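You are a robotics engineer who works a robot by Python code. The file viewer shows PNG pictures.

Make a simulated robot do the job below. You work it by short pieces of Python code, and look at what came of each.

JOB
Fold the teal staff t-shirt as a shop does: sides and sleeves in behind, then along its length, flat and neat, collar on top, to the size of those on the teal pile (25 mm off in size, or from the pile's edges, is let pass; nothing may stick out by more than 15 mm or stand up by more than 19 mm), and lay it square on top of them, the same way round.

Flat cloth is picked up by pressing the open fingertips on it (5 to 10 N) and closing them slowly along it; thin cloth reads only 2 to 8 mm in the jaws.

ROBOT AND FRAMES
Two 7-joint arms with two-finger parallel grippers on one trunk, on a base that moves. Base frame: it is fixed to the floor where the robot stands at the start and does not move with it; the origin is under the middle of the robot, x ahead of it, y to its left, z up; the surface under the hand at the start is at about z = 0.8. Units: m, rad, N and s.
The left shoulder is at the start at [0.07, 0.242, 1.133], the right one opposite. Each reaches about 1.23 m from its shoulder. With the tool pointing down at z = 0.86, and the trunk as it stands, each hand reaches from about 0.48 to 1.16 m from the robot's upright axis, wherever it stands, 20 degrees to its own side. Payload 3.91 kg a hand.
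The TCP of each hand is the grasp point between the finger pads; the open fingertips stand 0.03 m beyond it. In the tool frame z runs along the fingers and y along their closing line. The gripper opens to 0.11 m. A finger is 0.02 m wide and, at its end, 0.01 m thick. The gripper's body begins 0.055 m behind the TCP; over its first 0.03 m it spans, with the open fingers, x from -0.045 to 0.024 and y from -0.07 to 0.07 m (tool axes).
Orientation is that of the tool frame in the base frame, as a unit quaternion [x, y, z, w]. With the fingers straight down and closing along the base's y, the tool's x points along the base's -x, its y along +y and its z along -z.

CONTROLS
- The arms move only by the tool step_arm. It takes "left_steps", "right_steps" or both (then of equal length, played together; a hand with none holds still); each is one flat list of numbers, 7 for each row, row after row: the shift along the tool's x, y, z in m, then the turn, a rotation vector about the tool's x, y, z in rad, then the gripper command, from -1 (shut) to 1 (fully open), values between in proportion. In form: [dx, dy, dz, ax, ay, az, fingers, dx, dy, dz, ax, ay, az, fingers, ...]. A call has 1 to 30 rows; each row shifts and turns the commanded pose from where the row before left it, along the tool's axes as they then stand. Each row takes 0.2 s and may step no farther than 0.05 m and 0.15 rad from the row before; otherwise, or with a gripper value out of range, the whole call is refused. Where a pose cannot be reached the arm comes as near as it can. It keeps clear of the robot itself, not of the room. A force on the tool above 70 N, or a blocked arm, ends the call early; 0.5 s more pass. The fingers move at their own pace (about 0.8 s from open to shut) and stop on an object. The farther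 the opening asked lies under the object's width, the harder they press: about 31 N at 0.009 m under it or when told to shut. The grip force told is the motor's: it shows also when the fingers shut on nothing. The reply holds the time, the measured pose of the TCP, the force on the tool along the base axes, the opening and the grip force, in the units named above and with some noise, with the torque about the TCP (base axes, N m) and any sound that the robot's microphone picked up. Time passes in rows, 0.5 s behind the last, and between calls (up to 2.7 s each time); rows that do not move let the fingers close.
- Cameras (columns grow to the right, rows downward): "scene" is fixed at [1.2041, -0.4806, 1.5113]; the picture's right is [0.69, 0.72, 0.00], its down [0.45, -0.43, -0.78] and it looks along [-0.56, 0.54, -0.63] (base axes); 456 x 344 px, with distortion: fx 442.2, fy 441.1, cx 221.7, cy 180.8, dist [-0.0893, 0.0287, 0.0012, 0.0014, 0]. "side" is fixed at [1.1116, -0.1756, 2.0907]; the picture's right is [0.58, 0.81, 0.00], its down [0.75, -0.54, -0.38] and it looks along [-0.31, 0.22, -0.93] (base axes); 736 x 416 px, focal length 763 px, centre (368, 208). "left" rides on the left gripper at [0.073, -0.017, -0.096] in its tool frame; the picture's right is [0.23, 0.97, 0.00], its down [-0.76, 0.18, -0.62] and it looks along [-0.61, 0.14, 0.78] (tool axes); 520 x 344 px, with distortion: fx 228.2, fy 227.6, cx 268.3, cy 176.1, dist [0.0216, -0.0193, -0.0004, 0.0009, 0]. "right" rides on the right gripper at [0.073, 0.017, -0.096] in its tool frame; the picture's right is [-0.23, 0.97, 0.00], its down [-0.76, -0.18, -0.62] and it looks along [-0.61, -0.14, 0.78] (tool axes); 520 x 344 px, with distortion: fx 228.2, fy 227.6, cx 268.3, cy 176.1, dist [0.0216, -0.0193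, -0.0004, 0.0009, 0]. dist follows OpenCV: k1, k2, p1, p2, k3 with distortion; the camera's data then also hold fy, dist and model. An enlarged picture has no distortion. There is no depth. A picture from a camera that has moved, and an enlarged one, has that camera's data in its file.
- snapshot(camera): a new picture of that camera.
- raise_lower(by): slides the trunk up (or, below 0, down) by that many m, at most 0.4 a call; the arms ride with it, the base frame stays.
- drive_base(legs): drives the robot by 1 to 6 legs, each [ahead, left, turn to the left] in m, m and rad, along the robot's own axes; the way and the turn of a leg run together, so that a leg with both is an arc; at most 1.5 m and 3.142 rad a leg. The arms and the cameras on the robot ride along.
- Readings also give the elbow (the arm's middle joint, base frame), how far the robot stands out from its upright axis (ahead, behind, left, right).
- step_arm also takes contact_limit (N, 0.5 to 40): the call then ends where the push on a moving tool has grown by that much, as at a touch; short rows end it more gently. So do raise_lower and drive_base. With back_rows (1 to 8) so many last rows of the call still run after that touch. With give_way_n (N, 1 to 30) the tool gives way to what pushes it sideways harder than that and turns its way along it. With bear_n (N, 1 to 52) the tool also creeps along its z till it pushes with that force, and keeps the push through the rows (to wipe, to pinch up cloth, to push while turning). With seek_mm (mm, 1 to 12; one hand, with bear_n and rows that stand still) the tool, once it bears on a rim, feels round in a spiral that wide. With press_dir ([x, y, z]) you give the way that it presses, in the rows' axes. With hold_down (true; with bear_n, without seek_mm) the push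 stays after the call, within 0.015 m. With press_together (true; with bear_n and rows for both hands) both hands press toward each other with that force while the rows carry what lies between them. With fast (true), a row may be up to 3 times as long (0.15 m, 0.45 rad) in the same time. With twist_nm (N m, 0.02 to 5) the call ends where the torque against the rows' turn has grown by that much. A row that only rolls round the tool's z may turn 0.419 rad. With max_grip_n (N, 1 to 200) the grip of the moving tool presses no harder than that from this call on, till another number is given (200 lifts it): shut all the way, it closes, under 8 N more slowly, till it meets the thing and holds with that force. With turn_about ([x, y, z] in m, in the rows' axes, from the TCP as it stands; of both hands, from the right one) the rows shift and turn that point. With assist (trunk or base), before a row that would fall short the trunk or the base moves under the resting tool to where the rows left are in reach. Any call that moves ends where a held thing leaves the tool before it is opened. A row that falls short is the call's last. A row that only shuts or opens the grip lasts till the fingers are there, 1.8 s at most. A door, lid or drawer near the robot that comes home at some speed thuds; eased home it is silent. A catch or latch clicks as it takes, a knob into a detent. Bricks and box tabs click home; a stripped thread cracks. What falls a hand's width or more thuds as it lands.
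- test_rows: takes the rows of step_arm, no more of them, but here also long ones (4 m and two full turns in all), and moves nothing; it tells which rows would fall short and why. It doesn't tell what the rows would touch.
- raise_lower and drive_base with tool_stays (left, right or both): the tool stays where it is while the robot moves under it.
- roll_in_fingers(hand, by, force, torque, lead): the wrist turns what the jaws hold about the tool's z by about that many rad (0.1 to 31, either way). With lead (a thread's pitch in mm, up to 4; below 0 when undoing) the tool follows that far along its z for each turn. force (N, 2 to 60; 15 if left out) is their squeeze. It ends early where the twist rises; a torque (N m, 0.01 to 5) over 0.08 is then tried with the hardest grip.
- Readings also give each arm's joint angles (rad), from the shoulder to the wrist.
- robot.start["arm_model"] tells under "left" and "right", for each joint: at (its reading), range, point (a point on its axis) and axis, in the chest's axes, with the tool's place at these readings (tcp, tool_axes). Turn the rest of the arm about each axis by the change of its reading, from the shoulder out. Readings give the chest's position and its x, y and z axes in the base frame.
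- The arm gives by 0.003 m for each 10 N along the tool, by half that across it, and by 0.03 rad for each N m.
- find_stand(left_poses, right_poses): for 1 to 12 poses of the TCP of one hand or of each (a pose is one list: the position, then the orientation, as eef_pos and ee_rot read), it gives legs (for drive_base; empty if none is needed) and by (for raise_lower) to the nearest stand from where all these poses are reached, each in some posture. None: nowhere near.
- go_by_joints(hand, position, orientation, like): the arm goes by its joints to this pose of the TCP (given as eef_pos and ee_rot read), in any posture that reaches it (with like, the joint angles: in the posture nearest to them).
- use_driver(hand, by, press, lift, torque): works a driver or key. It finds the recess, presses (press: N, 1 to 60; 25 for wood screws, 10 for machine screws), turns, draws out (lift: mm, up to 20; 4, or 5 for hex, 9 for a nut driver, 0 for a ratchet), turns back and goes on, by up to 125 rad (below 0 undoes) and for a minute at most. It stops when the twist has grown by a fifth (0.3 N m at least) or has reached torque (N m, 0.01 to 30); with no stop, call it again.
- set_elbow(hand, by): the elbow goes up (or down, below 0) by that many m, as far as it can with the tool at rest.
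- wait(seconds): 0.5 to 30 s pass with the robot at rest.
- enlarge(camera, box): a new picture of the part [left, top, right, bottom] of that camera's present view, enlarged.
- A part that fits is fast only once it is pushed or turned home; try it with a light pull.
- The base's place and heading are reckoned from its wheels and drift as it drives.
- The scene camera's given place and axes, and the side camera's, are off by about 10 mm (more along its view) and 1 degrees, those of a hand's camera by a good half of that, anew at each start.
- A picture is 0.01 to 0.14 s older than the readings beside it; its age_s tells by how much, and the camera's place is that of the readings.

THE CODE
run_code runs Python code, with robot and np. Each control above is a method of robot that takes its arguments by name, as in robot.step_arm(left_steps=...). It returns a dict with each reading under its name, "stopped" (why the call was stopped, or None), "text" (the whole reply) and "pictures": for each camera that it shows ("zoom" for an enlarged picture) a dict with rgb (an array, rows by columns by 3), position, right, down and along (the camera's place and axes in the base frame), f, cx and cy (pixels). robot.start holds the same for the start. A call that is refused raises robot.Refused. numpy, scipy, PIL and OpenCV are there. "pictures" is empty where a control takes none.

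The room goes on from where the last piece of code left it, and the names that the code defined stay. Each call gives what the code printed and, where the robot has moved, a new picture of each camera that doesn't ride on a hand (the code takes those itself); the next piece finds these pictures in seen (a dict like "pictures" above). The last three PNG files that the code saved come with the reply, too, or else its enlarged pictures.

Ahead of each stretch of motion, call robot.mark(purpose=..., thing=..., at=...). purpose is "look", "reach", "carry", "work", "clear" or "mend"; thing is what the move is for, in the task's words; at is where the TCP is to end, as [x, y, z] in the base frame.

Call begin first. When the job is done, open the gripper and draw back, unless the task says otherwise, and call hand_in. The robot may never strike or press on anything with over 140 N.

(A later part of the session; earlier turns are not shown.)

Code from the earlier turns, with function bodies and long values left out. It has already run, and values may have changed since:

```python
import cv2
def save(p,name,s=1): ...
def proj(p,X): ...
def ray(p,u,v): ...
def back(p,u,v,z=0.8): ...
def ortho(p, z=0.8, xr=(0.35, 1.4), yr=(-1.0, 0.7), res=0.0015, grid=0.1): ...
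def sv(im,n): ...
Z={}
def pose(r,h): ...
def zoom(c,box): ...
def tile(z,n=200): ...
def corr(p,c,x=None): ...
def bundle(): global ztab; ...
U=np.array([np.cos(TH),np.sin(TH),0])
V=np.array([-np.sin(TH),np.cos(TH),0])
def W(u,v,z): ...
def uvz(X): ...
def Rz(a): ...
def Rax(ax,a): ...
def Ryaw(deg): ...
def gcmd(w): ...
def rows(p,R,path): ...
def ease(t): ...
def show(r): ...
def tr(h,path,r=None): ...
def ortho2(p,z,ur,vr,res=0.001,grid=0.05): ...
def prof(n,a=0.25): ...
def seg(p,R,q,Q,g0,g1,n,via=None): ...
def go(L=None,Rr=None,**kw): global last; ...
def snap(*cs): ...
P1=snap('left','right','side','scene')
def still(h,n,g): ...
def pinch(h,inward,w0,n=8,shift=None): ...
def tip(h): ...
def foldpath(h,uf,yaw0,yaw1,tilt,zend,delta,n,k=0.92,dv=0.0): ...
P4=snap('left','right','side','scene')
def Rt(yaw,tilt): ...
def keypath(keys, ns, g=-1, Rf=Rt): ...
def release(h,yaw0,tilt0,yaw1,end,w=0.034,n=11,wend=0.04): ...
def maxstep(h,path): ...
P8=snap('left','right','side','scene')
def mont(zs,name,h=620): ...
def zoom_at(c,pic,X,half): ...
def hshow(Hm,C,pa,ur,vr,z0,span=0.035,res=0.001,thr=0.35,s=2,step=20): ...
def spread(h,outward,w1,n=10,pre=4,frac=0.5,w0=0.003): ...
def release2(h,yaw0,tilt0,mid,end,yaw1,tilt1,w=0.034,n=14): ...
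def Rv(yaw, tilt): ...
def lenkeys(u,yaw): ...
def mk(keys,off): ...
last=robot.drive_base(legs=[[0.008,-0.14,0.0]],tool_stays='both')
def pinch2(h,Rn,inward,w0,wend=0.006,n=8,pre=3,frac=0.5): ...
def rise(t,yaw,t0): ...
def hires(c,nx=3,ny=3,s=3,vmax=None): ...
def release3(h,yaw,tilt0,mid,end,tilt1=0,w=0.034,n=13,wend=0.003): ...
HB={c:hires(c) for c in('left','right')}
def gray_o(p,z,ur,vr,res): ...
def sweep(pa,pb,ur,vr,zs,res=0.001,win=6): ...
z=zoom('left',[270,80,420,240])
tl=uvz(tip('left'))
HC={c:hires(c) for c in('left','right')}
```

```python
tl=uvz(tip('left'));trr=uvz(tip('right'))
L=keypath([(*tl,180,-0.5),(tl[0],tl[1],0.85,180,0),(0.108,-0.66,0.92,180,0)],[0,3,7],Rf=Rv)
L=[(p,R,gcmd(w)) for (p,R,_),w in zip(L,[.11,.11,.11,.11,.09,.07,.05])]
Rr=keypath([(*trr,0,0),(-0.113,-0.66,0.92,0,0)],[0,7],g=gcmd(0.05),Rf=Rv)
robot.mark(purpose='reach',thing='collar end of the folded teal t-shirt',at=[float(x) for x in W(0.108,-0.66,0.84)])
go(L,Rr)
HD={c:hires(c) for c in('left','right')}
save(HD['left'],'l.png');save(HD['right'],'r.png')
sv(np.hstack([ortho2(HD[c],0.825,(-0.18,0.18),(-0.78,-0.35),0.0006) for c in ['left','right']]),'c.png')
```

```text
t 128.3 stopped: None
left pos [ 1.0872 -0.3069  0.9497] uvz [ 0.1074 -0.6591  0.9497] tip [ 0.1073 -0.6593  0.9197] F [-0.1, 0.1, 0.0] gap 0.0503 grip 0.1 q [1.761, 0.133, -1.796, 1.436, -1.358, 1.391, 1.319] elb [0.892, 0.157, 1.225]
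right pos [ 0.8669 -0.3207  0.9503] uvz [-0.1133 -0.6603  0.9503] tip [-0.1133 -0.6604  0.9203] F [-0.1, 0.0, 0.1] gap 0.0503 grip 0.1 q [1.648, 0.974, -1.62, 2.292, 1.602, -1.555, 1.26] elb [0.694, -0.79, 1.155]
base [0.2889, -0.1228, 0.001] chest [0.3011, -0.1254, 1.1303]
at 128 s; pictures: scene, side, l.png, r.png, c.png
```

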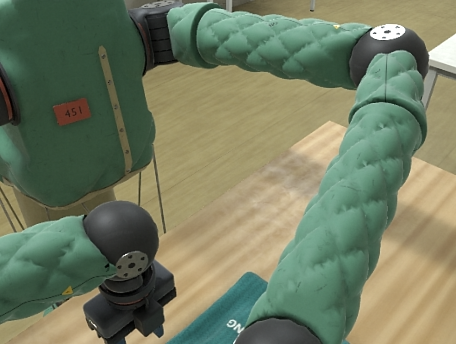

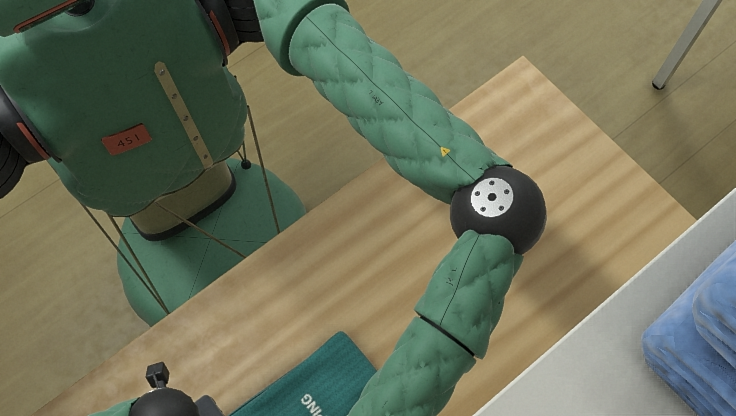

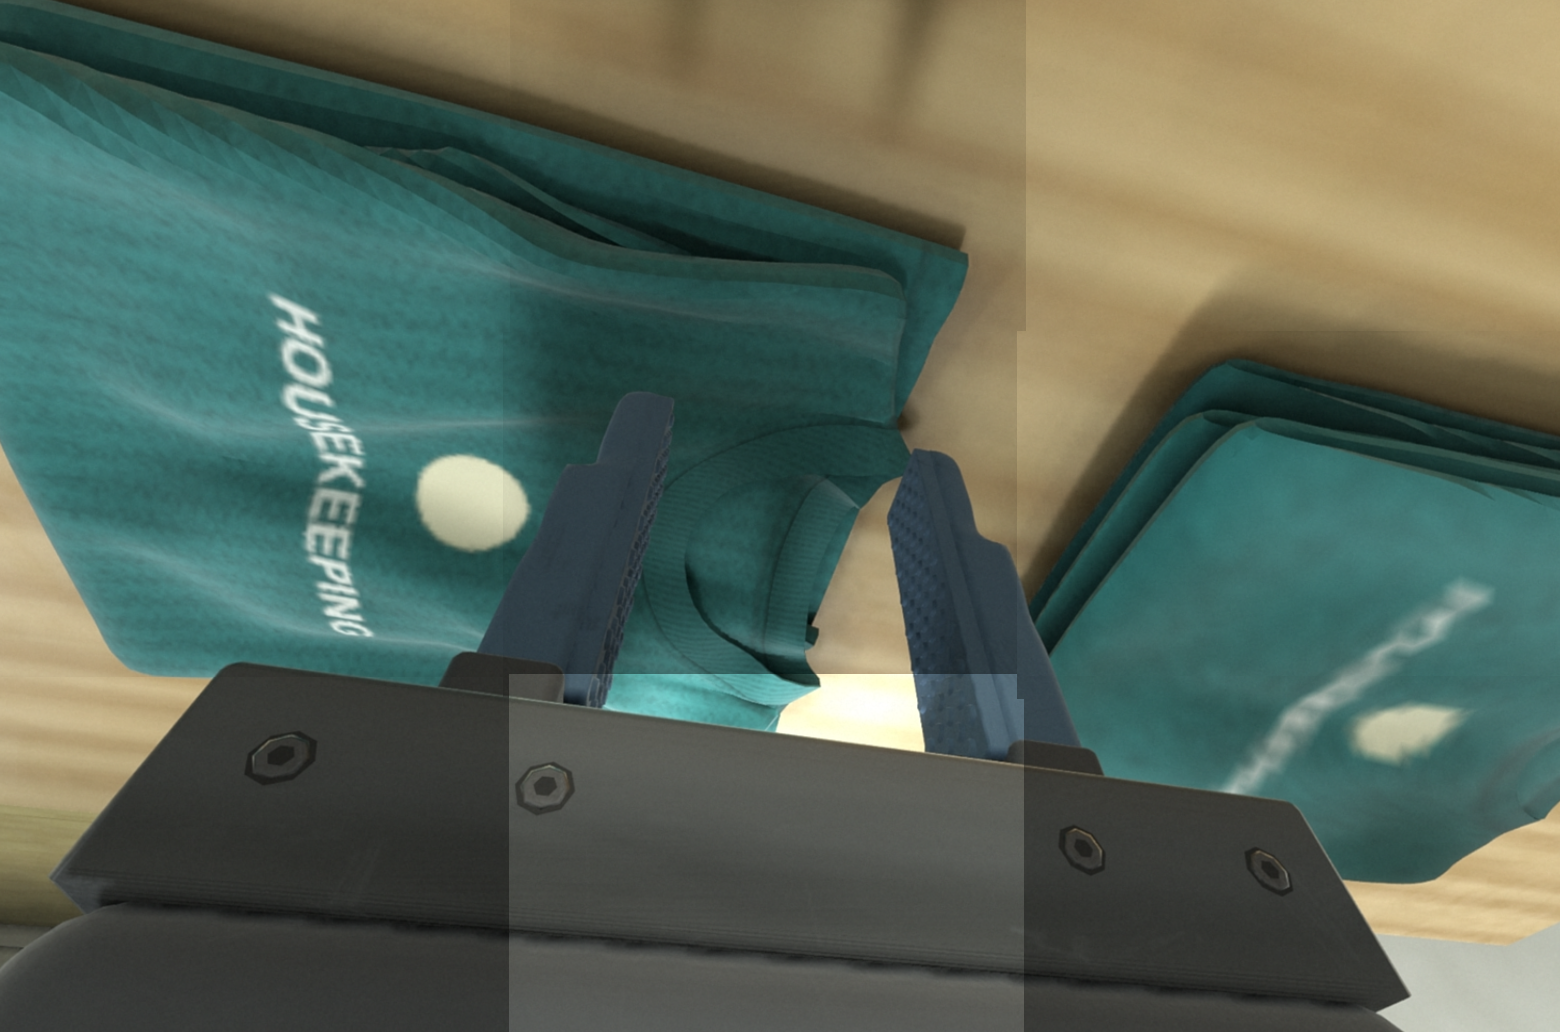

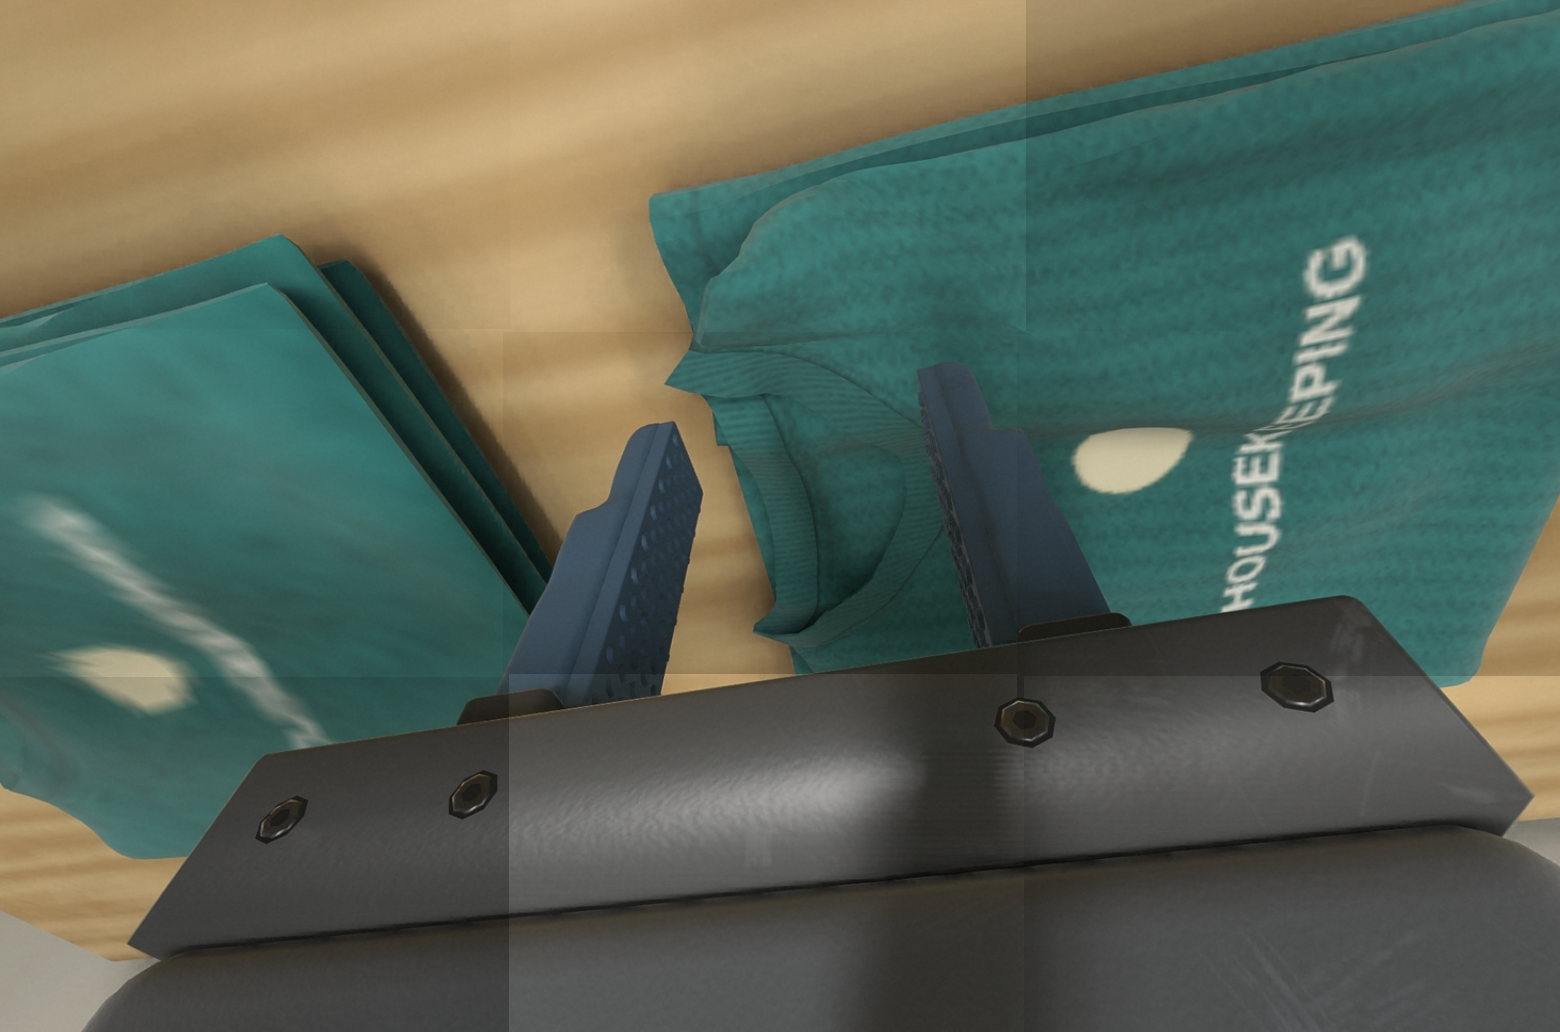

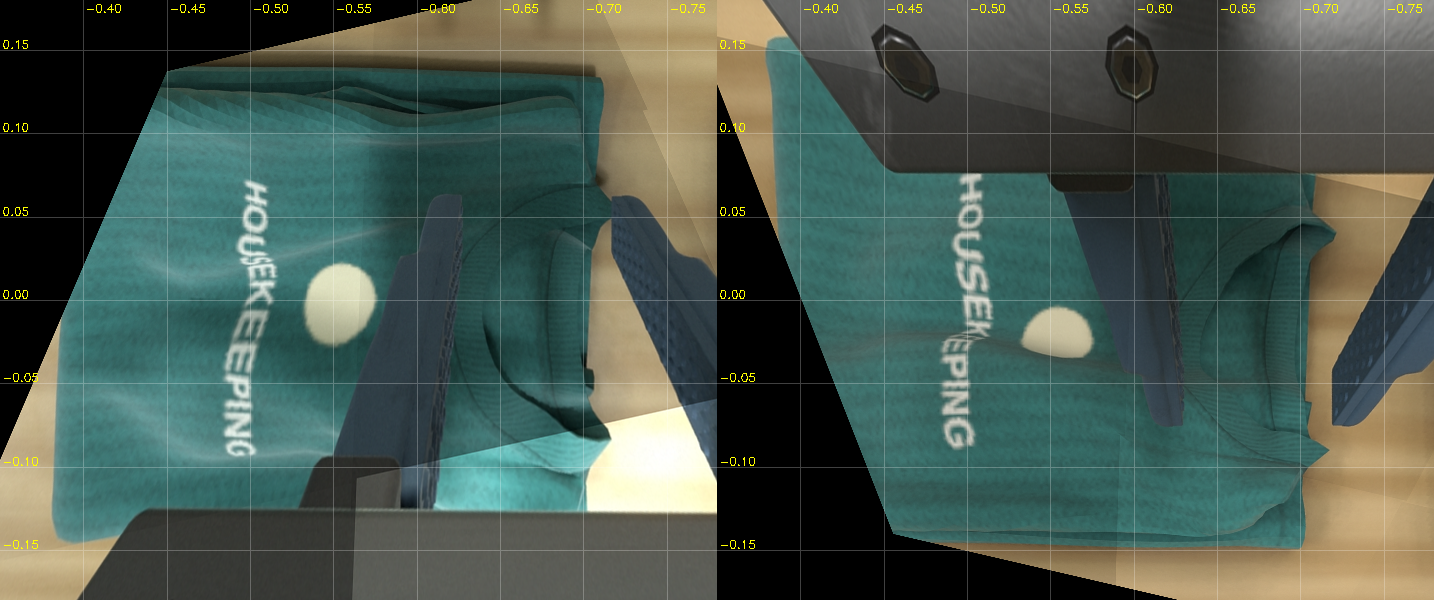

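```python
def tri(obs):
    A=np.zeros((3,3));b=np.zeros(3)
    for p,uv in obs:
        d=ray(p,*uv);M=np.eye(3)-np.outer(d,d);A+=M;b+=M@np.asarray(p['position'])
    X=np.linalg.solve(A,b); e=[np.linalg.norm(np.cross(X-np.asarray(p['position']),ray(p,*uv))) for p,uv in obs]
    return uvz(X).round(4),np.round(e,4)
print('near fold corner',tri([(HD['right'],(268,283)),(HB['right'],(17,343))]))
print('near fold corner 2nd',tri([(HD['right'],(283,236)),(HB['right'],(40,296))]))
print('far fold corner',tri([(HD['left'],(1255,419)),(HB['left'],(1478,471))]))
print('logo',tri([(HD['left'],(1405,733)),(HD['right'],(128,679))]))
print('text end near',tri([(HD['right'],(40,510)),(corr(Z['pile'],'right'),(243,162))]))
print('my disc',tri([(HD['left'],(472,503)),(HD['right'],(1130,455))]))
print('my near collar corner',tri([(HD['left'],(820,686)),(HD['right'],(665,383))]))
sv(np.vstack([np.hstack([ortho2(HD[c],z,(-0.2,0.2),(-1.22,-0.76),0.0008) for c in ['left','right']]) for z in (0.845,0.855)]),'c.png')
```

```text
near fold corner (array([-0.1547, -0.8153,  0.8419]), array([0.0001, 0.0001]))
near fold corner 2nd (array([-0.1636, -0.8168,  0.8223]), array([0.0002, 0.0002]))
far fold corner (array([ 0.1085, -0.8198,  0.8425]), array([0.0003, 0.0003]))
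logo (array([-0.0209, -0.9872,  0.8541]), array([0.0005, 0.0005]))
text end near (array([-0.103 , -0.9416,  0.8539]), array([0.0025, 0.0025]))
my disc (array([-0.012 , -0.5487,  0.8122]), array([0.0003, 0.0003]))
my near collar corner (array([-0.0882, -0.7179,  0.8209]), array([0.0002, 0.0002]))
at 128 s; pictures: c.png
```

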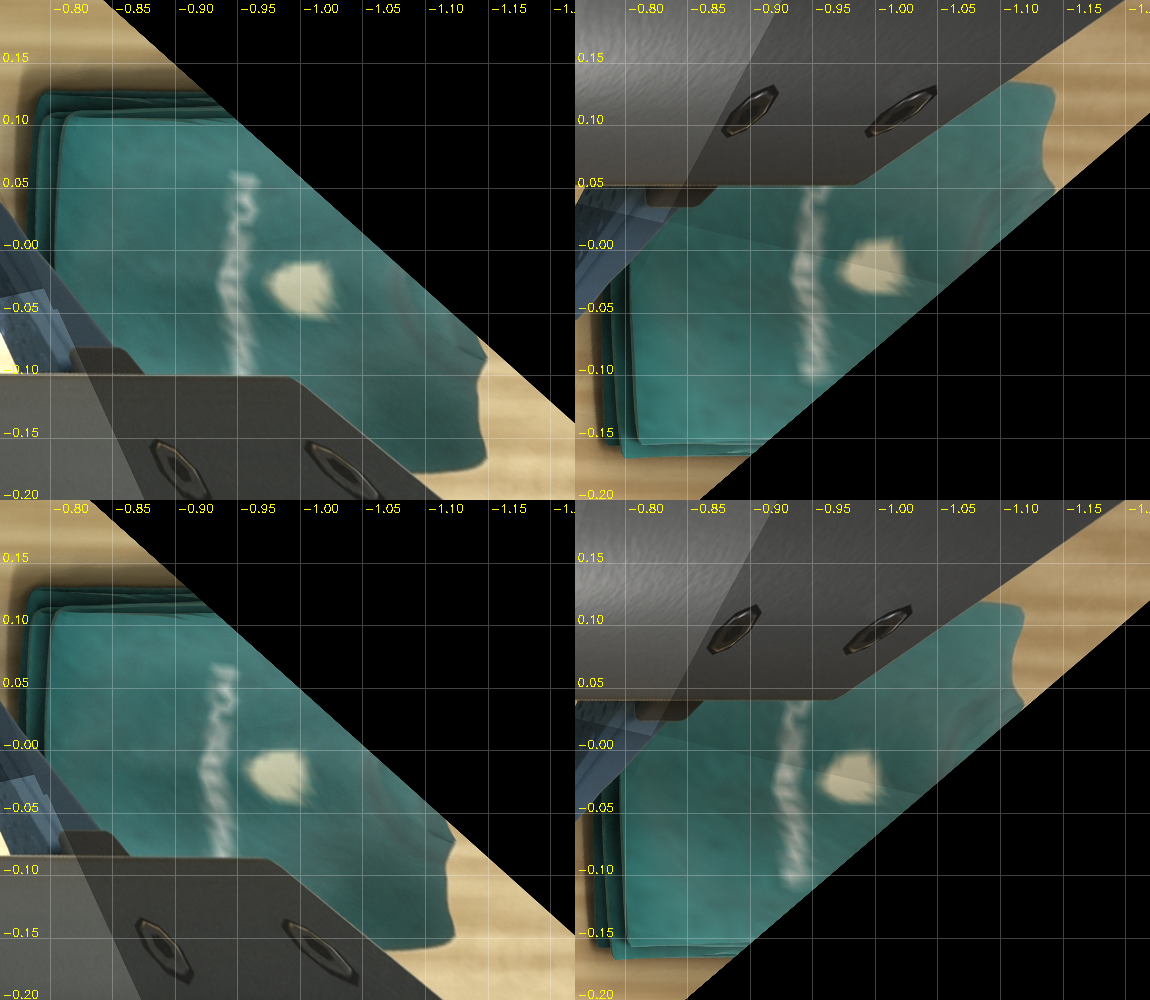

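```python
ims=[]
for p in [P1['right'],P4['right'],P8['right']]:
    ims.append(ortho(corr(p,'right'),z=0.0,xr=(-1.6,1.6),yr=(-3.5,0.5),res=0.008,grid=0.5))
sv(np.hstack(ims),'a.png')
pl,Rl=pose(last,'left');pr,Rr_=pose(last,'right')
def ck(u,yaw): return [(u,-0.655,0.82,yaw,5),(u,-0.70,0.96,yaw,0),(u,-0.80,1.05,yaw,0),(u-0.016,-0.94,1.01,yaw,0),(u-0.016,-1.055,0.865,yaw,0),(u-0.016,-1.1,0.95,yaw,0)]
for d in (0.36,0.42):
    off=-d*V
    print(d,robot.test_rows(left_steps=rows(pl,Rl,mk(ck(0.095,180),off)),right_steps=rows(pr,Rr_,mk(ck(-0.108,0),off)))['text'])
```

```text
0.36 every row is in reach
0.42 every row is in reach
at 128 s; pictures: scene, side, a.png
```

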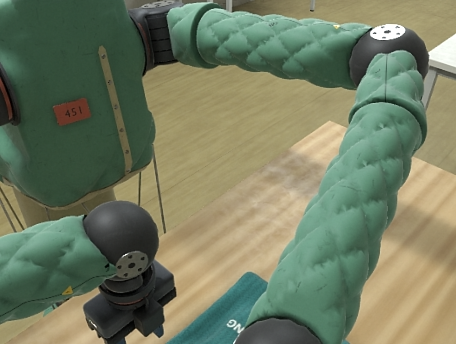

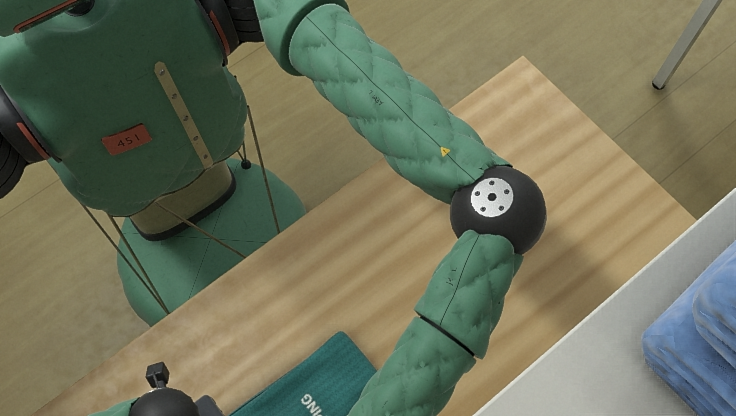

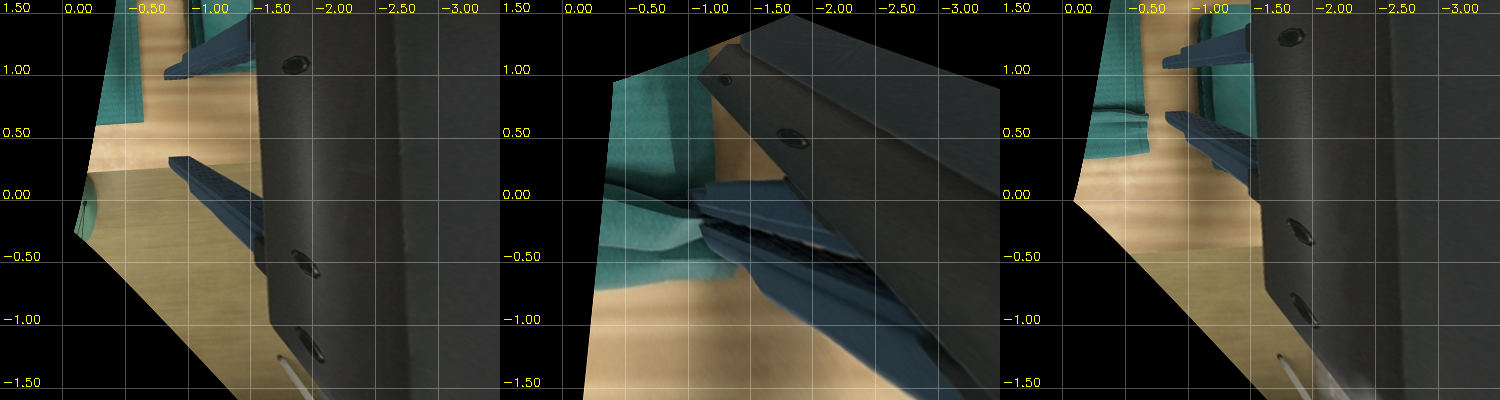

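```python
last=robot.drive_base(legs=[[0.021,-0.38,0.0]],tool_stays='both'); show(last)
HE={c:hires(c) for c in('left','right')}
sv(np.vstack([np.hstack([ortho2(HE[c],0.822,(-0.18,0.18),(-0.78,-0.35),0.0006) for c in ['left','right']]),np.hstack([ortho2(HE[c],0.847,(-0.19,0.17),(-1.2,-0.77),0.0006) for c in ['left','right']])]),'c.png')
def shift(pa,pb,z,ur,vr):
    g=[cv2.GaussianBlur(ortho2(p,z,ur,vr,0.0005,grid=0).astype(np.float32)[...,0],(0,0),1.5) for p in(pa,pb)]
    t=g[0][40:-40,40:-40]; r=cv2.matchTemplate(g[1],t,cv2.TM_CCOEFF_NORMED); i,j=np.unravel_index(r.argmax(),r.shape)
    return round(-(i-40)*0.0005,4),round(-(j-40)*0.0005,4),round(float(r.max()),2)
print(shift(HD['left'],HE['left'],0.82,(-0.08,0.08),(-0.59,-0.45)),shift(HD['right'],HE['right'],0.847,(-0.18,-0.03),(-0.92,-0.77)))
```

```text
t 136.5 stopped: None
left pos [ 1.0902 -0.2977  0.9494] uvz [ 0.1109 -0.6501  0.9494] tip [ 0.1108 -0.6503  0.9194] F [0.4, 0.2, 0.0] gap 0.0503 grip 0.0 q [1.826, 0.77, -1.876, 1.82, -1.428, 1.398, 1.066] elb [0.786, 0.099, 1.226]
right pos [ 0.8696 -0.3108  0.9503] uvz [-0.11   -0.6506  0.9503] tip [-0.1101 -0.6507  0.9203] F [-0.3, -0.1, -0.1] gap 0.0503 grip 0.0 q [1.63, 0.204, -1.597, 1.974, 1.609, -1.538, 1.712] elb [0.92, -0.81, 1.164]
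base [0.312, -0.4979, -0.001] chest [0.3252, -0.4916, 1.1317]
(np.float64(0.004), np.float64(0.0005), 0.99) (np.float64(0.0025), np.float64(0.0015), 0.92)
at 137 s; pictures: scene, side, c.png
```

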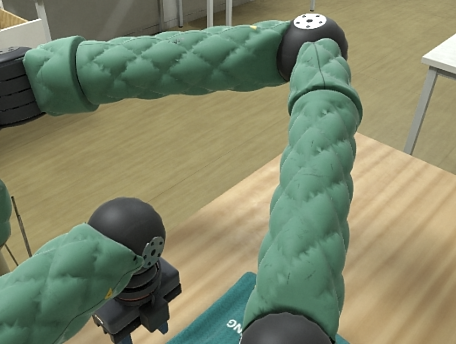

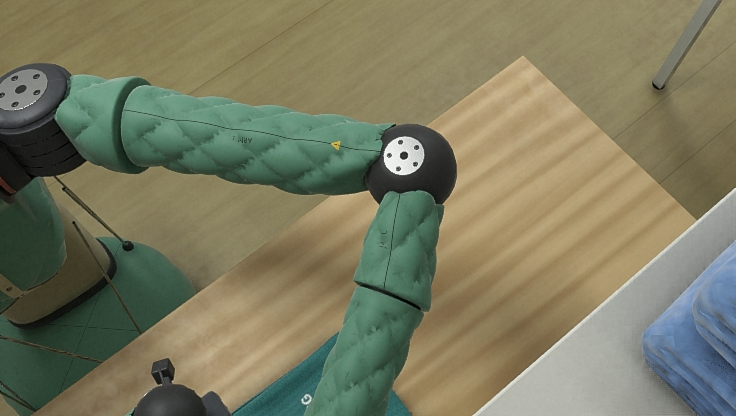

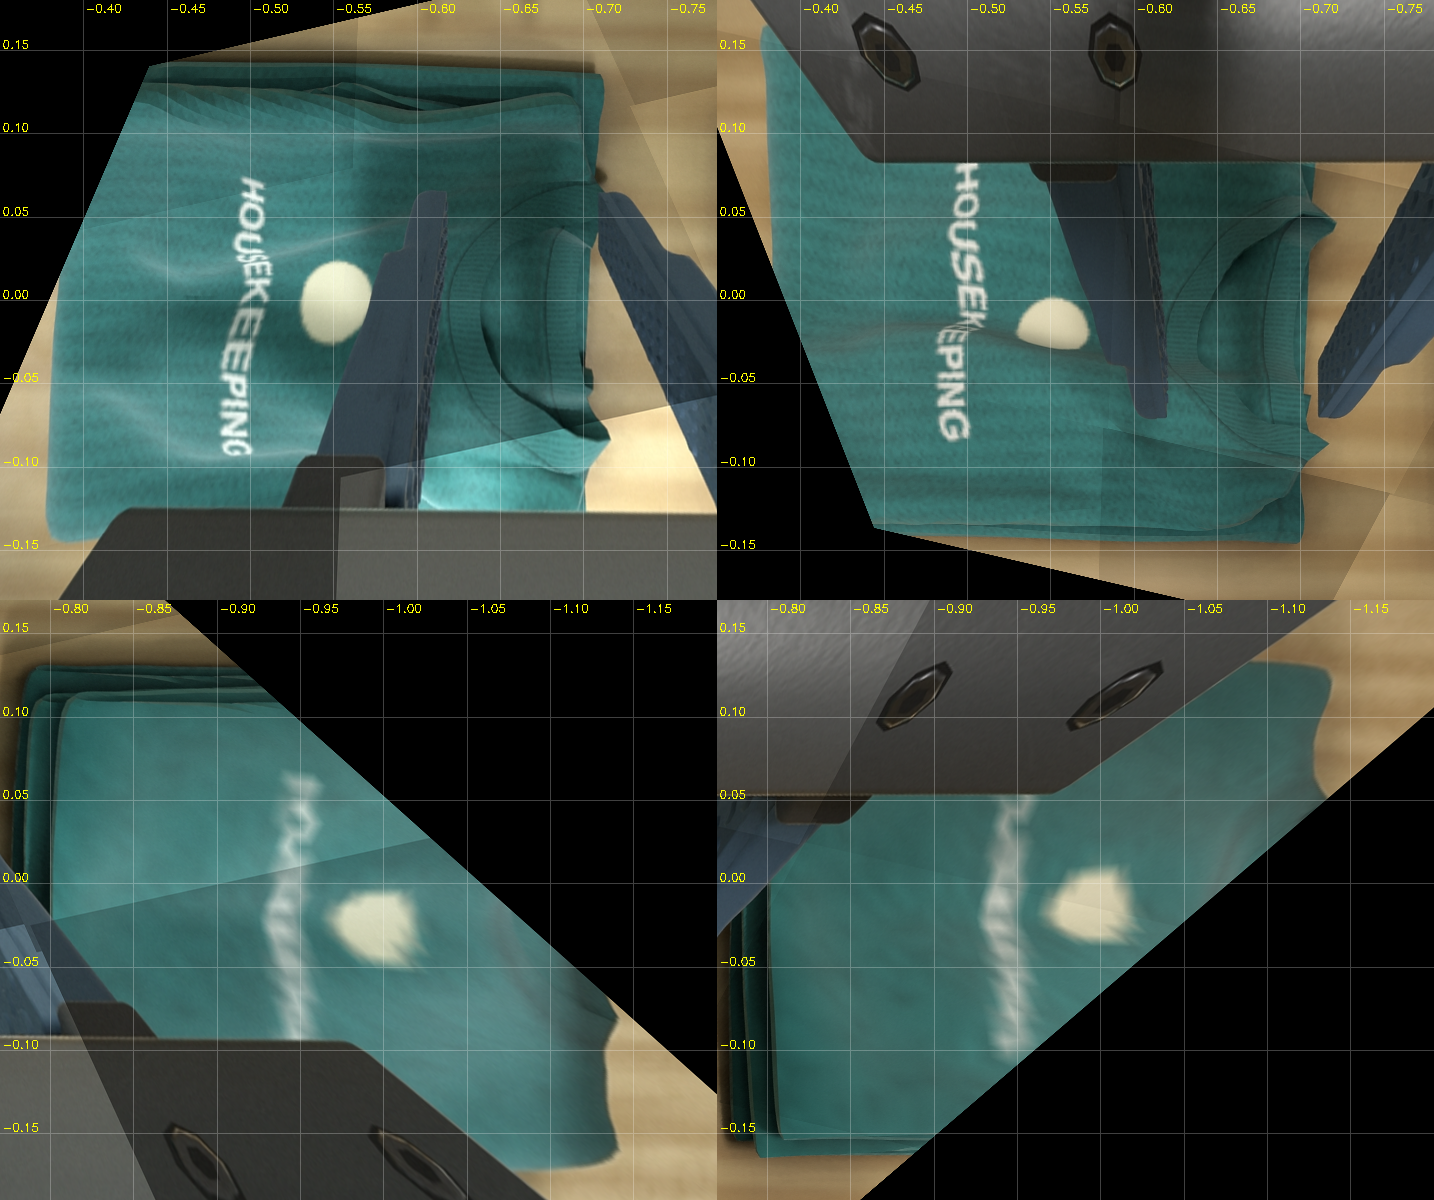

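```python
tl=uvz(tip('left'));trr=uvz(tip('right'));g=gcmd(0.05)
L=keypath([(*tl,180,0),(0.088,-0.656,0.848,180,4),(0.091,-0.656,0.826,180,4),(0.104,-0.656,0.816,180,4)],[0,4,6,9],g=g,Rf=Rv)
Rr=keypath([(*trr,0,0),(-0.106,-0.653,0.84,0,4),(-0.107,-0.653,0.817,0,4),(-0.107,-0.653,0.814,0,4)],[0,4,6,9],g=g,Rf=Rv)
go(L,Rr)
go(still('left',6,g),still('right',6,g),bear_n=8)
def bal(h):
    F=np.array(last[h+'_force']);T=np.array(last[h+'_ft_torque']);p,R=pose(last,h)
    T2=T-np.cross(0.03*R[:,2],F); print(h,'load offset along v (mm)',round(1000*(T2@U)/F[2],1),'along u',round(-1000*(T2@V)/F[2],1),F,T)
bal('left');bal('right')
mont([zoom('left',[130,40,430,240]),zoom('right',[100,40,400,240])],'a.png',550)
```

```text
t 139.3 stopped: None
left pos [ 1.0842 -0.3082  0.8467] uvz [ 0.1044 -0.6602  0.8467] tip [ 0.1044 -0.6582  0.8168] F [-0.4, 0.5, 0.5] gap 0.0503 grip 0.3 q [1.735, 0.716, -1.955, 1.815, -1.557, 1.332, 1.134] elb [0.81, 0.077, 1.189]
right pos [ 0.8736 -0.3183  0.8436] uvz [-0.1065 -0.6583  0.8436] tip [-0.1064 -0.6562  0.8137] F [0.0, 0.5, 1.0] gap 0.0503 grip 0.0 q [1.506, 0.239, -1.691, 1.981, 1.436, -1.401, 1.698] elb [0.917, -0.829, 1.094]
base [0.312, -0.4978, 0.0] chest [0.3251, -0.4923, 1.1316]
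t 140.9 stopped: None
left pos [ 1.0843 -0.3075  0.8404] uvz [ 0.1045 -0.6595  0.8404] tip [ 0.1047 -0.6575  0.8105] F [-1.6, 0.8, 7.4] gap 0.0503 grip 0.1 q [1.724, 0.716, -1.955, 1.812, -1.566, 1.325, 1.133] elb [0.811, 0.077, 1.185]
right pos [ 0.8734 -0.3175  0.8388] uvz [-0.1066 -0.6575  0.8388] tip [-0.1065 -0.6555  0.8089] F [0.3, -0.7, 6.4] gap 0.0503 grip 0.0 q [1.501, 0.236, -1.696, 1.976, 1.429, -1.4, 1.696] elb [0.916, -0.827, 1.09]
base [0.312, -0.4979, -0.001] chest [0.324, -0.4924, 1.1317]
left load offset along v (mm) -5.5 along u 4.8 [-1.6  0.8  7.4] [0.   0.01 0.03]
right load offset along v (mm) -12.9 along u 1.0 [ 0.3 -0.7  6.4] [-0.09 -0.02  0.02]
at 141 s; pictures: scene, side, a.png
```

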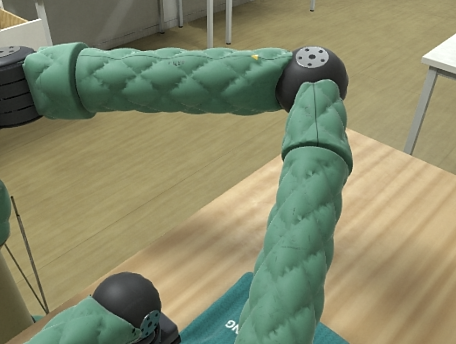

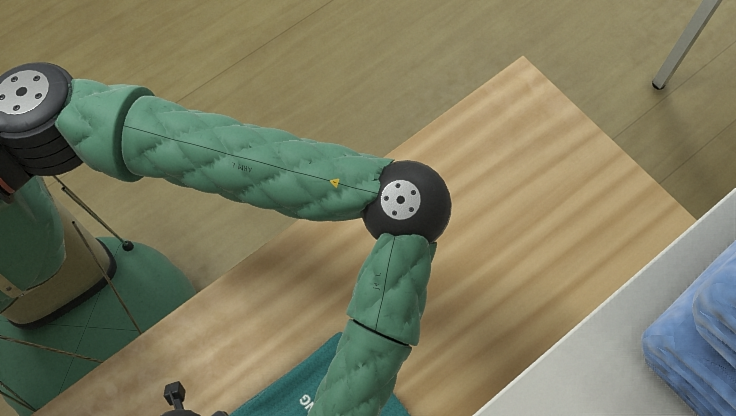

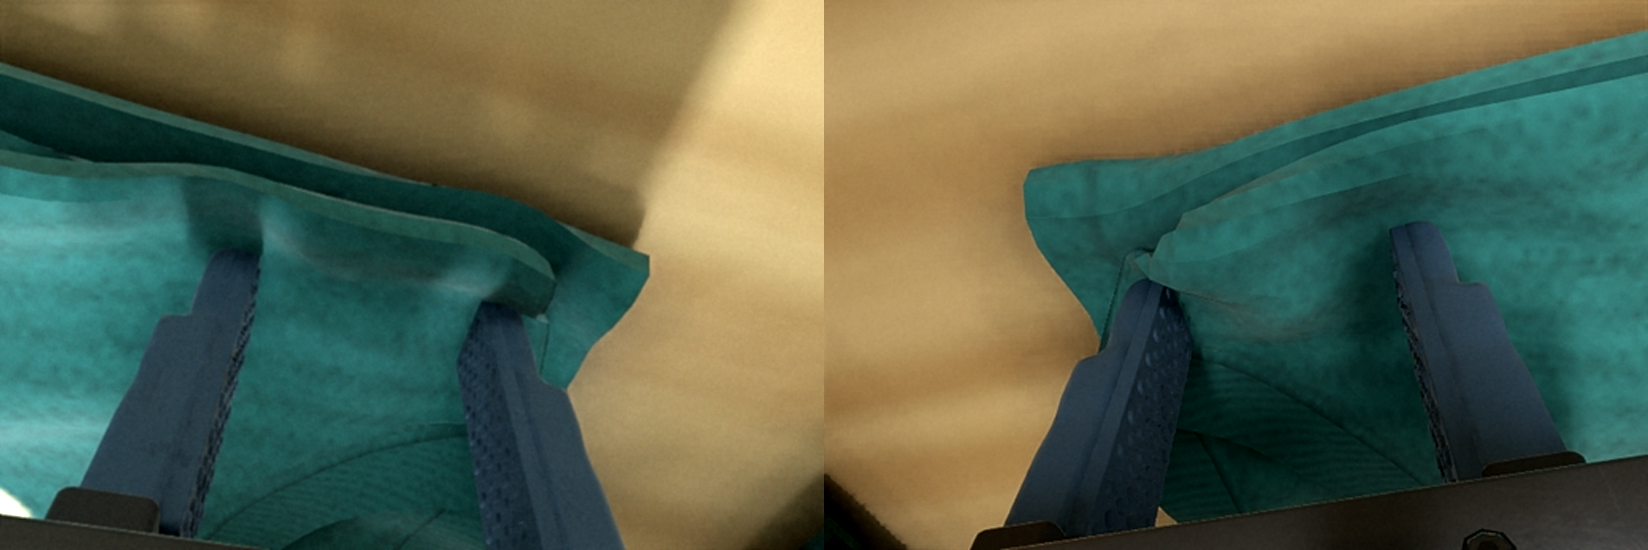

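```python
def pinch3(h,yaw,t0,t1,inward,w0,wend,n=9):
    t=tip(h); out=[]
    for i in range(1,n+1):
        w=w0*(1-i/n); R=Rv(yaw,t0+(t1-t0)*min(1,i/(n-2))); out.append((t+np.array(inward)*0.5*min(w0-w,w0-wend)-0.03*R[:,2],R,gcmd(w)))
    return out+[out[-1]]*2
robot.mark(purpose='work',thing='pinch all layers of the folded teal t-shirt',at=[float(x) for x in W(0.104,-0.638,0.84)])
go(pinch3('left',180,4,7,V,0.05,0.011),pinch3('right',0,4,6,V,0.05,0.011),bear_n=8)
bal('left');bal('right')
mont([zoom('left',[130,40,430,240]),zoom('right',[100,40,400,240])],'a.png',550)
```

```text
t 148.0 stopped: None
left pos [ 1.0835 -0.2907  0.8402] uvz [ 0.1047 -0.6427  0.8402] tip [ 0.1045 -0.6389  0.8104] F [-1.0, -1.5, 7.9] gap 0.0073 grip 4.2 q [1.737, 0.719, -1.974, 1.806, -1.576, 1.37, 1.124] elb [0.809, 0.079, 1.189]
right pos [ 0.873  -0.3     0.8386] uvz [-0.106  -0.64    0.8386] tip [-0.106  -0.6367  0.8088] F [1.3, -0.8, 8.1] gap 0.007 grip 27.7 q [1.484, 0.218, -1.682, 1.96, 1.417, -1.375, 1.7] elb [0.917, -0.818, 1.082]
base [0.312, -0.4978, -0.001] chest [0.324, -0.4926, 1.1317]
left load offset along v (mm) -9.8 along u 4.9 [-1.  -1.5  7.9] [-0.09 -0.01  0.01]
right load offset along v (mm) 3.1 along u 5.4 [ 1.3 -0.8  8.1] [ 0.03 -0.08  0.01]
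at 148 s; pictures: scene, side, a.png
```

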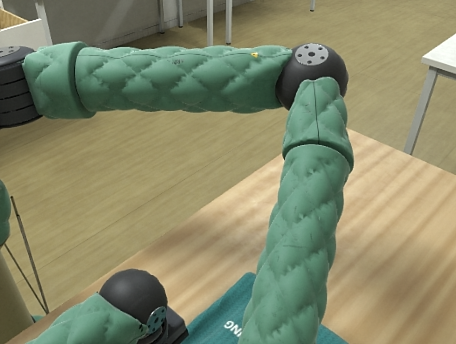

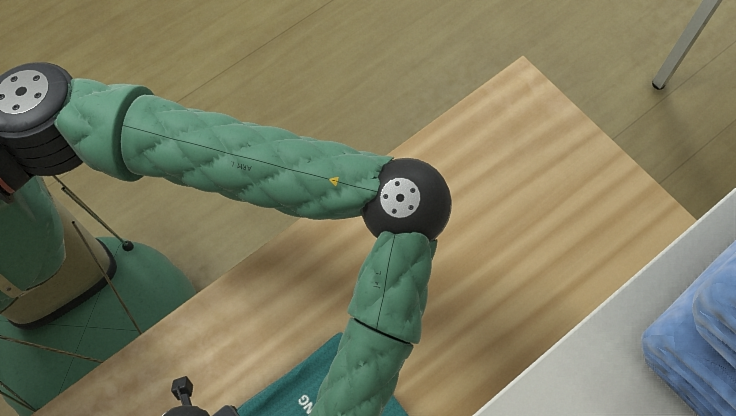

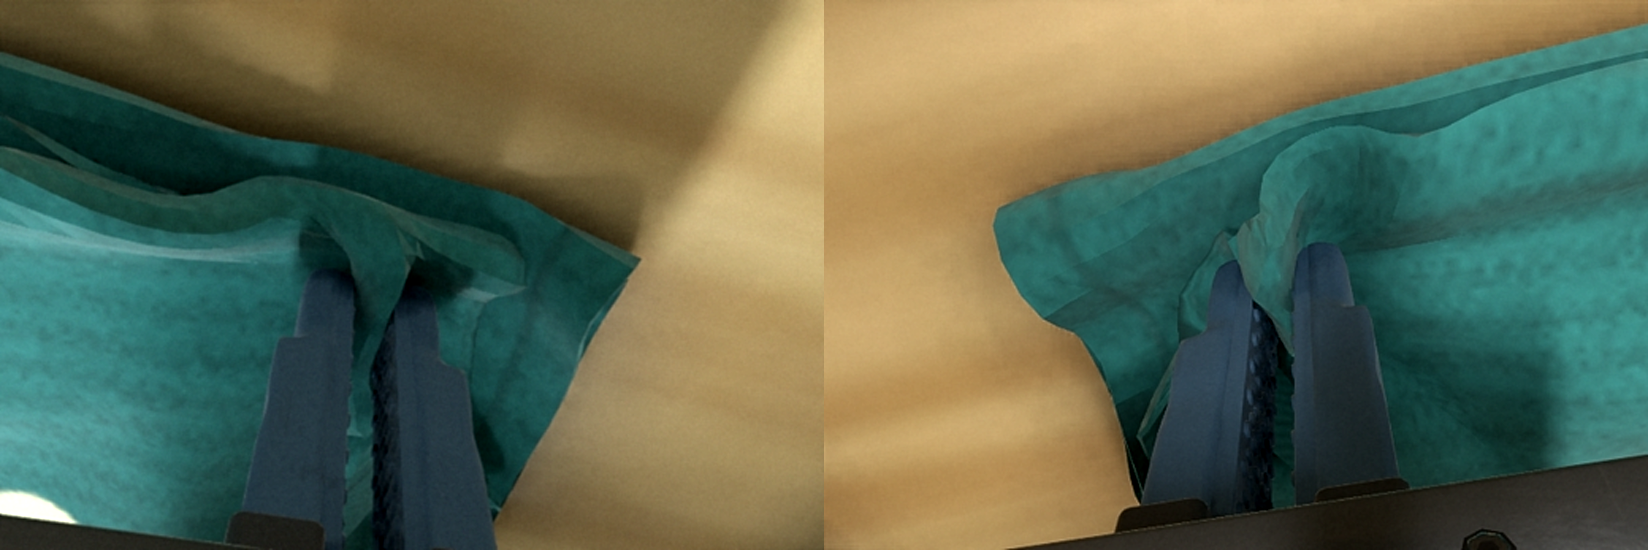

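```python
def unpinch(h,yaw,t0,t1,outward,w0,w1,n=8,frac=0.5):
    t=tip(h); out=[]
    for i in range(1,n+1):
        w=w0+(w1-w0)*i/n; R=Rv(yaw,t0+(t1-t0)*min(1,2*i/n)); out.append((t+np.array(outward)*frac*(w-w0)-0.03*R[:,2],R,gcmd(w)))
    return out
robot.mark(purpose='mend',thing='take the hem of the folded teal t-shirt into the grip too',at=[float(x) for x in W(0.104,-0.69,0.837)])
go(unpinch('left',180,7,4,-V,0.007,0.055),unpinch('right',0,6,4,-V,0.007,0.055),bear_n=4)
tl=uvz(tip('left'));trr=uvz(tip('right'));g=gcmd(0.056)
go(keypath([(*tl,180,4),(tl[0],tl[1]-0.002,0.835,180,5),(0.106,-0.690,0.848,180,9)],[0,3,6],g=g,Rf=Rv),keypath([(*trr,0,4),(trr[0],trr[1]-0.002,0.835,0,5),(-0.108,-0.685,0.848,0,9)],[0,3,6],g=g,Rf=Rv))
HF={c:hires(c) for c in('left','right')}
sv(np.vstack([np.hstack([ortho2(HF[c],z,ur_,(-0.78,-0.58),0.0003) for c,ur_ in [('left',(0.02,0.16)),('right',(-0.16,-0.02))]]) for z in (0.806,0.82)]),'c.png')
mont([zoom('left',[130,40,430,240]),zoom('right',[100,40,400,240])],'a.png',550)
```

```text
t 150.1 stopped: None
left pos [ 1.0849 -0.3119  0.8404] uvz [ 0.1048 -0.664   0.8404] tip [ 0.1048 -0.6617  0.8105] F [0.0, 1.5, 4.8] gap 0.0544 grip 0.1 q [1.719, 0.707, -1.946, 1.806, -1.566, 1.337, 1.138] elb [0.814, 0.073, 1.183]
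right pos [ 0.8739 -0.3214  0.839 ] uvz [-0.1064 -0.6614  0.839 ] tip [-0.1064 -0.6594  0.8091] F [0.0, 1.6, 4.5] gap 0.0548 grip 0.2 q [1.496, 0.244, -1.689, 1.979, 1.433, -1.407, 1.684] elb [0.916, -0.832, 1.088]
base [0.312, -0.4978, 0.0] chest [0.3244, -0.4921, 1.1317]
t 151.9 stopped: None
left pos [ 1.087  -0.3419  0.8765] uvz [ 0.1052 -0.694   0.8765] tip [ 0.1052 -0.6894  0.8469] F [0.0, 0.4, 0.5] gap 0.055 grip 0.2 q [1.761, 0.639, -1.936, 1.796, -1.545, 1.433, 1.194] elb [0.832, 0.043, 1.206]
right pos [ 0.8739 -0.3499  0.8757] uvz [-0.108  -0.6899  0.8757] tip [-0.108  -0.685   0.8461] F [-0.2, 0.0, -0.2] gap 0.0554 grip 0.1 q [1.499, 0.339, -1.627, 2.058, 1.449, -1.37, 1.67] elb [0.905, -0.881, 1.093]
base [0.312, -0.4978, -0.001] chest [0.3252, -0.4925, 1.1316]
at 152 s; pictures: scene, side, c.png, a.png
```

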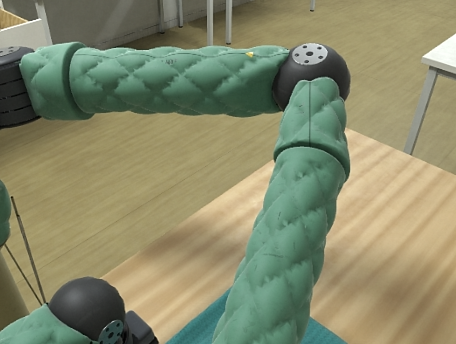

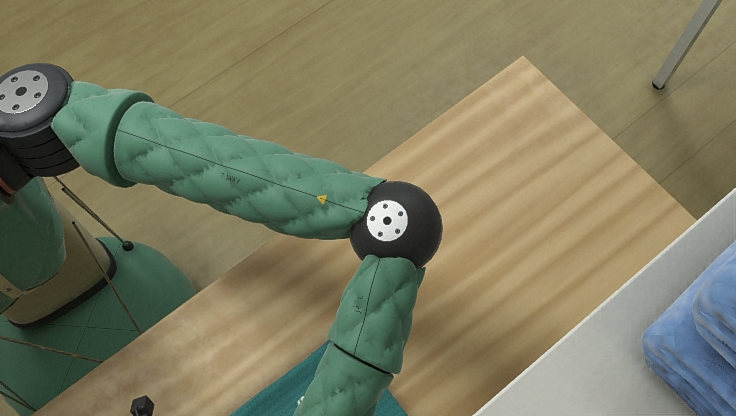

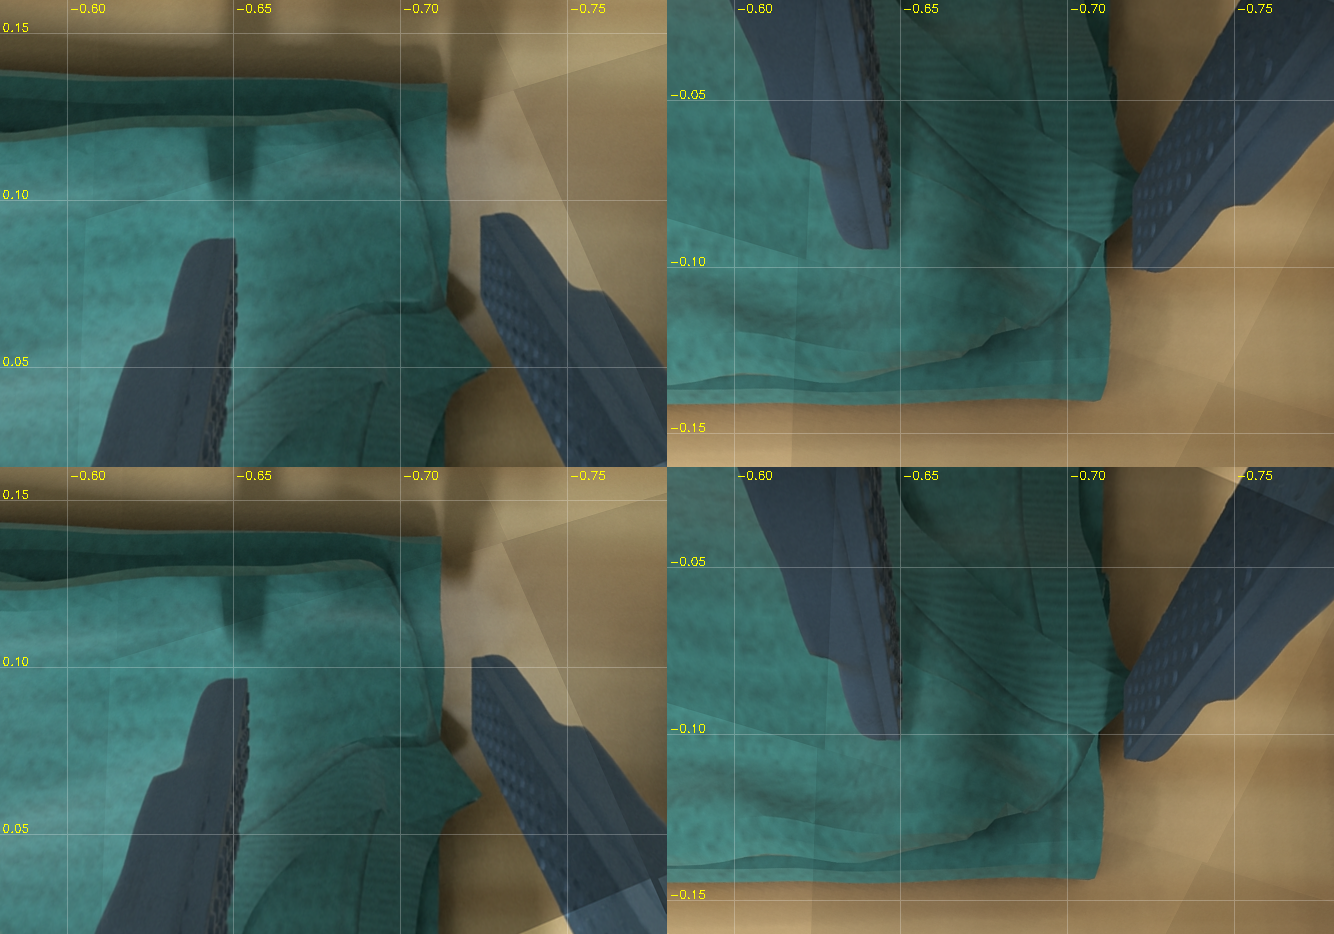

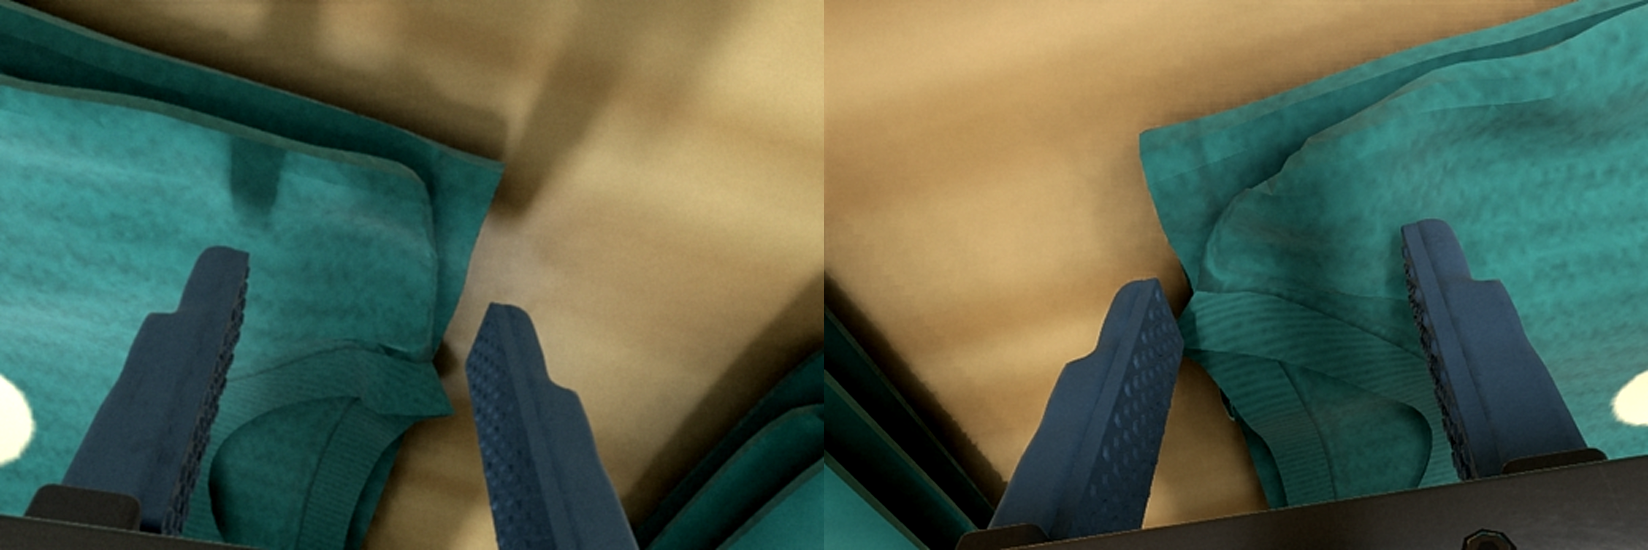

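```python
tl=uvz(tip('left'));trr=uvz(tip('right'));g=gcmd(0.055)
go(keypath([(*tl,180,9),(0.106,-0.692,0.810,180,8)],[0,4],g=g,Rf=Rv),keypath([(*trr,0,9),(-0.108,-0.690,0.810,0,7)],[0,4],g=g,Rf=Rv))
go(still('left',5,g),still('right',5,g),bear_n=7)
bal('left');bal('right')
mont([zoom('left',[130,40,430,240]),zoom('right',[100,40,400,240])],'a.png',550)
```

```text
t 153.2 stopped: None
left pos [ 1.0882 -0.3446  0.8396] uvz [ 0.1063 -0.6968  0.8396] tip [ 0.1062 -0.6925  0.8099] F [0.1, 0.5, 1.2] gap 0.055 grip 0.1 q [1.723, 0.628, -1.955, 1.78, -1.573, 1.388, 1.187] elb [0.838, 0.038, 1.188]
right pos [ 0.8741 -0.354   0.8402] uvz [-0.108  -0.694   0.8402] tip [-0.1081 -0.6903  0.8104] F [0.0, -0.1, 0.6] gap 0.0554 grip 0.0 q [1.478, 0.326, -1.677, 2.042, 1.408, -1.37, 1.672] elb [0.905, -0.876, 1.081]
base [0.312, -0.4978, 0.0] chest [0.3254, -0.4928, 1.1322]
t 154.4 stopped: None
left pos [ 1.0882 -0.3441  0.8357] uvz [ 0.1063 -0.6963  0.8357] tip [ 0.1063 -0.692   0.806 ] F [-0.7, -0.1, 5.6] gap 0.055 grip 0.0 q [1.717, 0.628, -1.958, 1.777, -1.578, 1.384, 1.187] elb [0.838, 0.038, 1.186]
right pos [ 0.8735 -0.354   0.8346] uvz [-0.1086 -0.6939  0.8346] tip [-0.1087 -0.6902  0.8048] F [0.4, -0.3, 5.9] gap 0.0552 grip 0.1 q [1.47, 0.328, -1.681, 2.039, 1.4, -1.363, 1.672] elb [0.905, -0.876, 1.076]
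base [0.312, -0.4979, -0.001] chest [0.3244, -0.4932, 1.1323]
left load offset along v (mm) 7.8 along u 17.0 [-0.7 -0.1  5.6] [ 0.07 -0.07  0.  ]
right load offset along v (mm) 31.7 along u 1.8 [ 0.4 -0.3  5.9] [ 0.2  -0.01  0.  ]
at 154 s; pictures: scene, side, a.png
```

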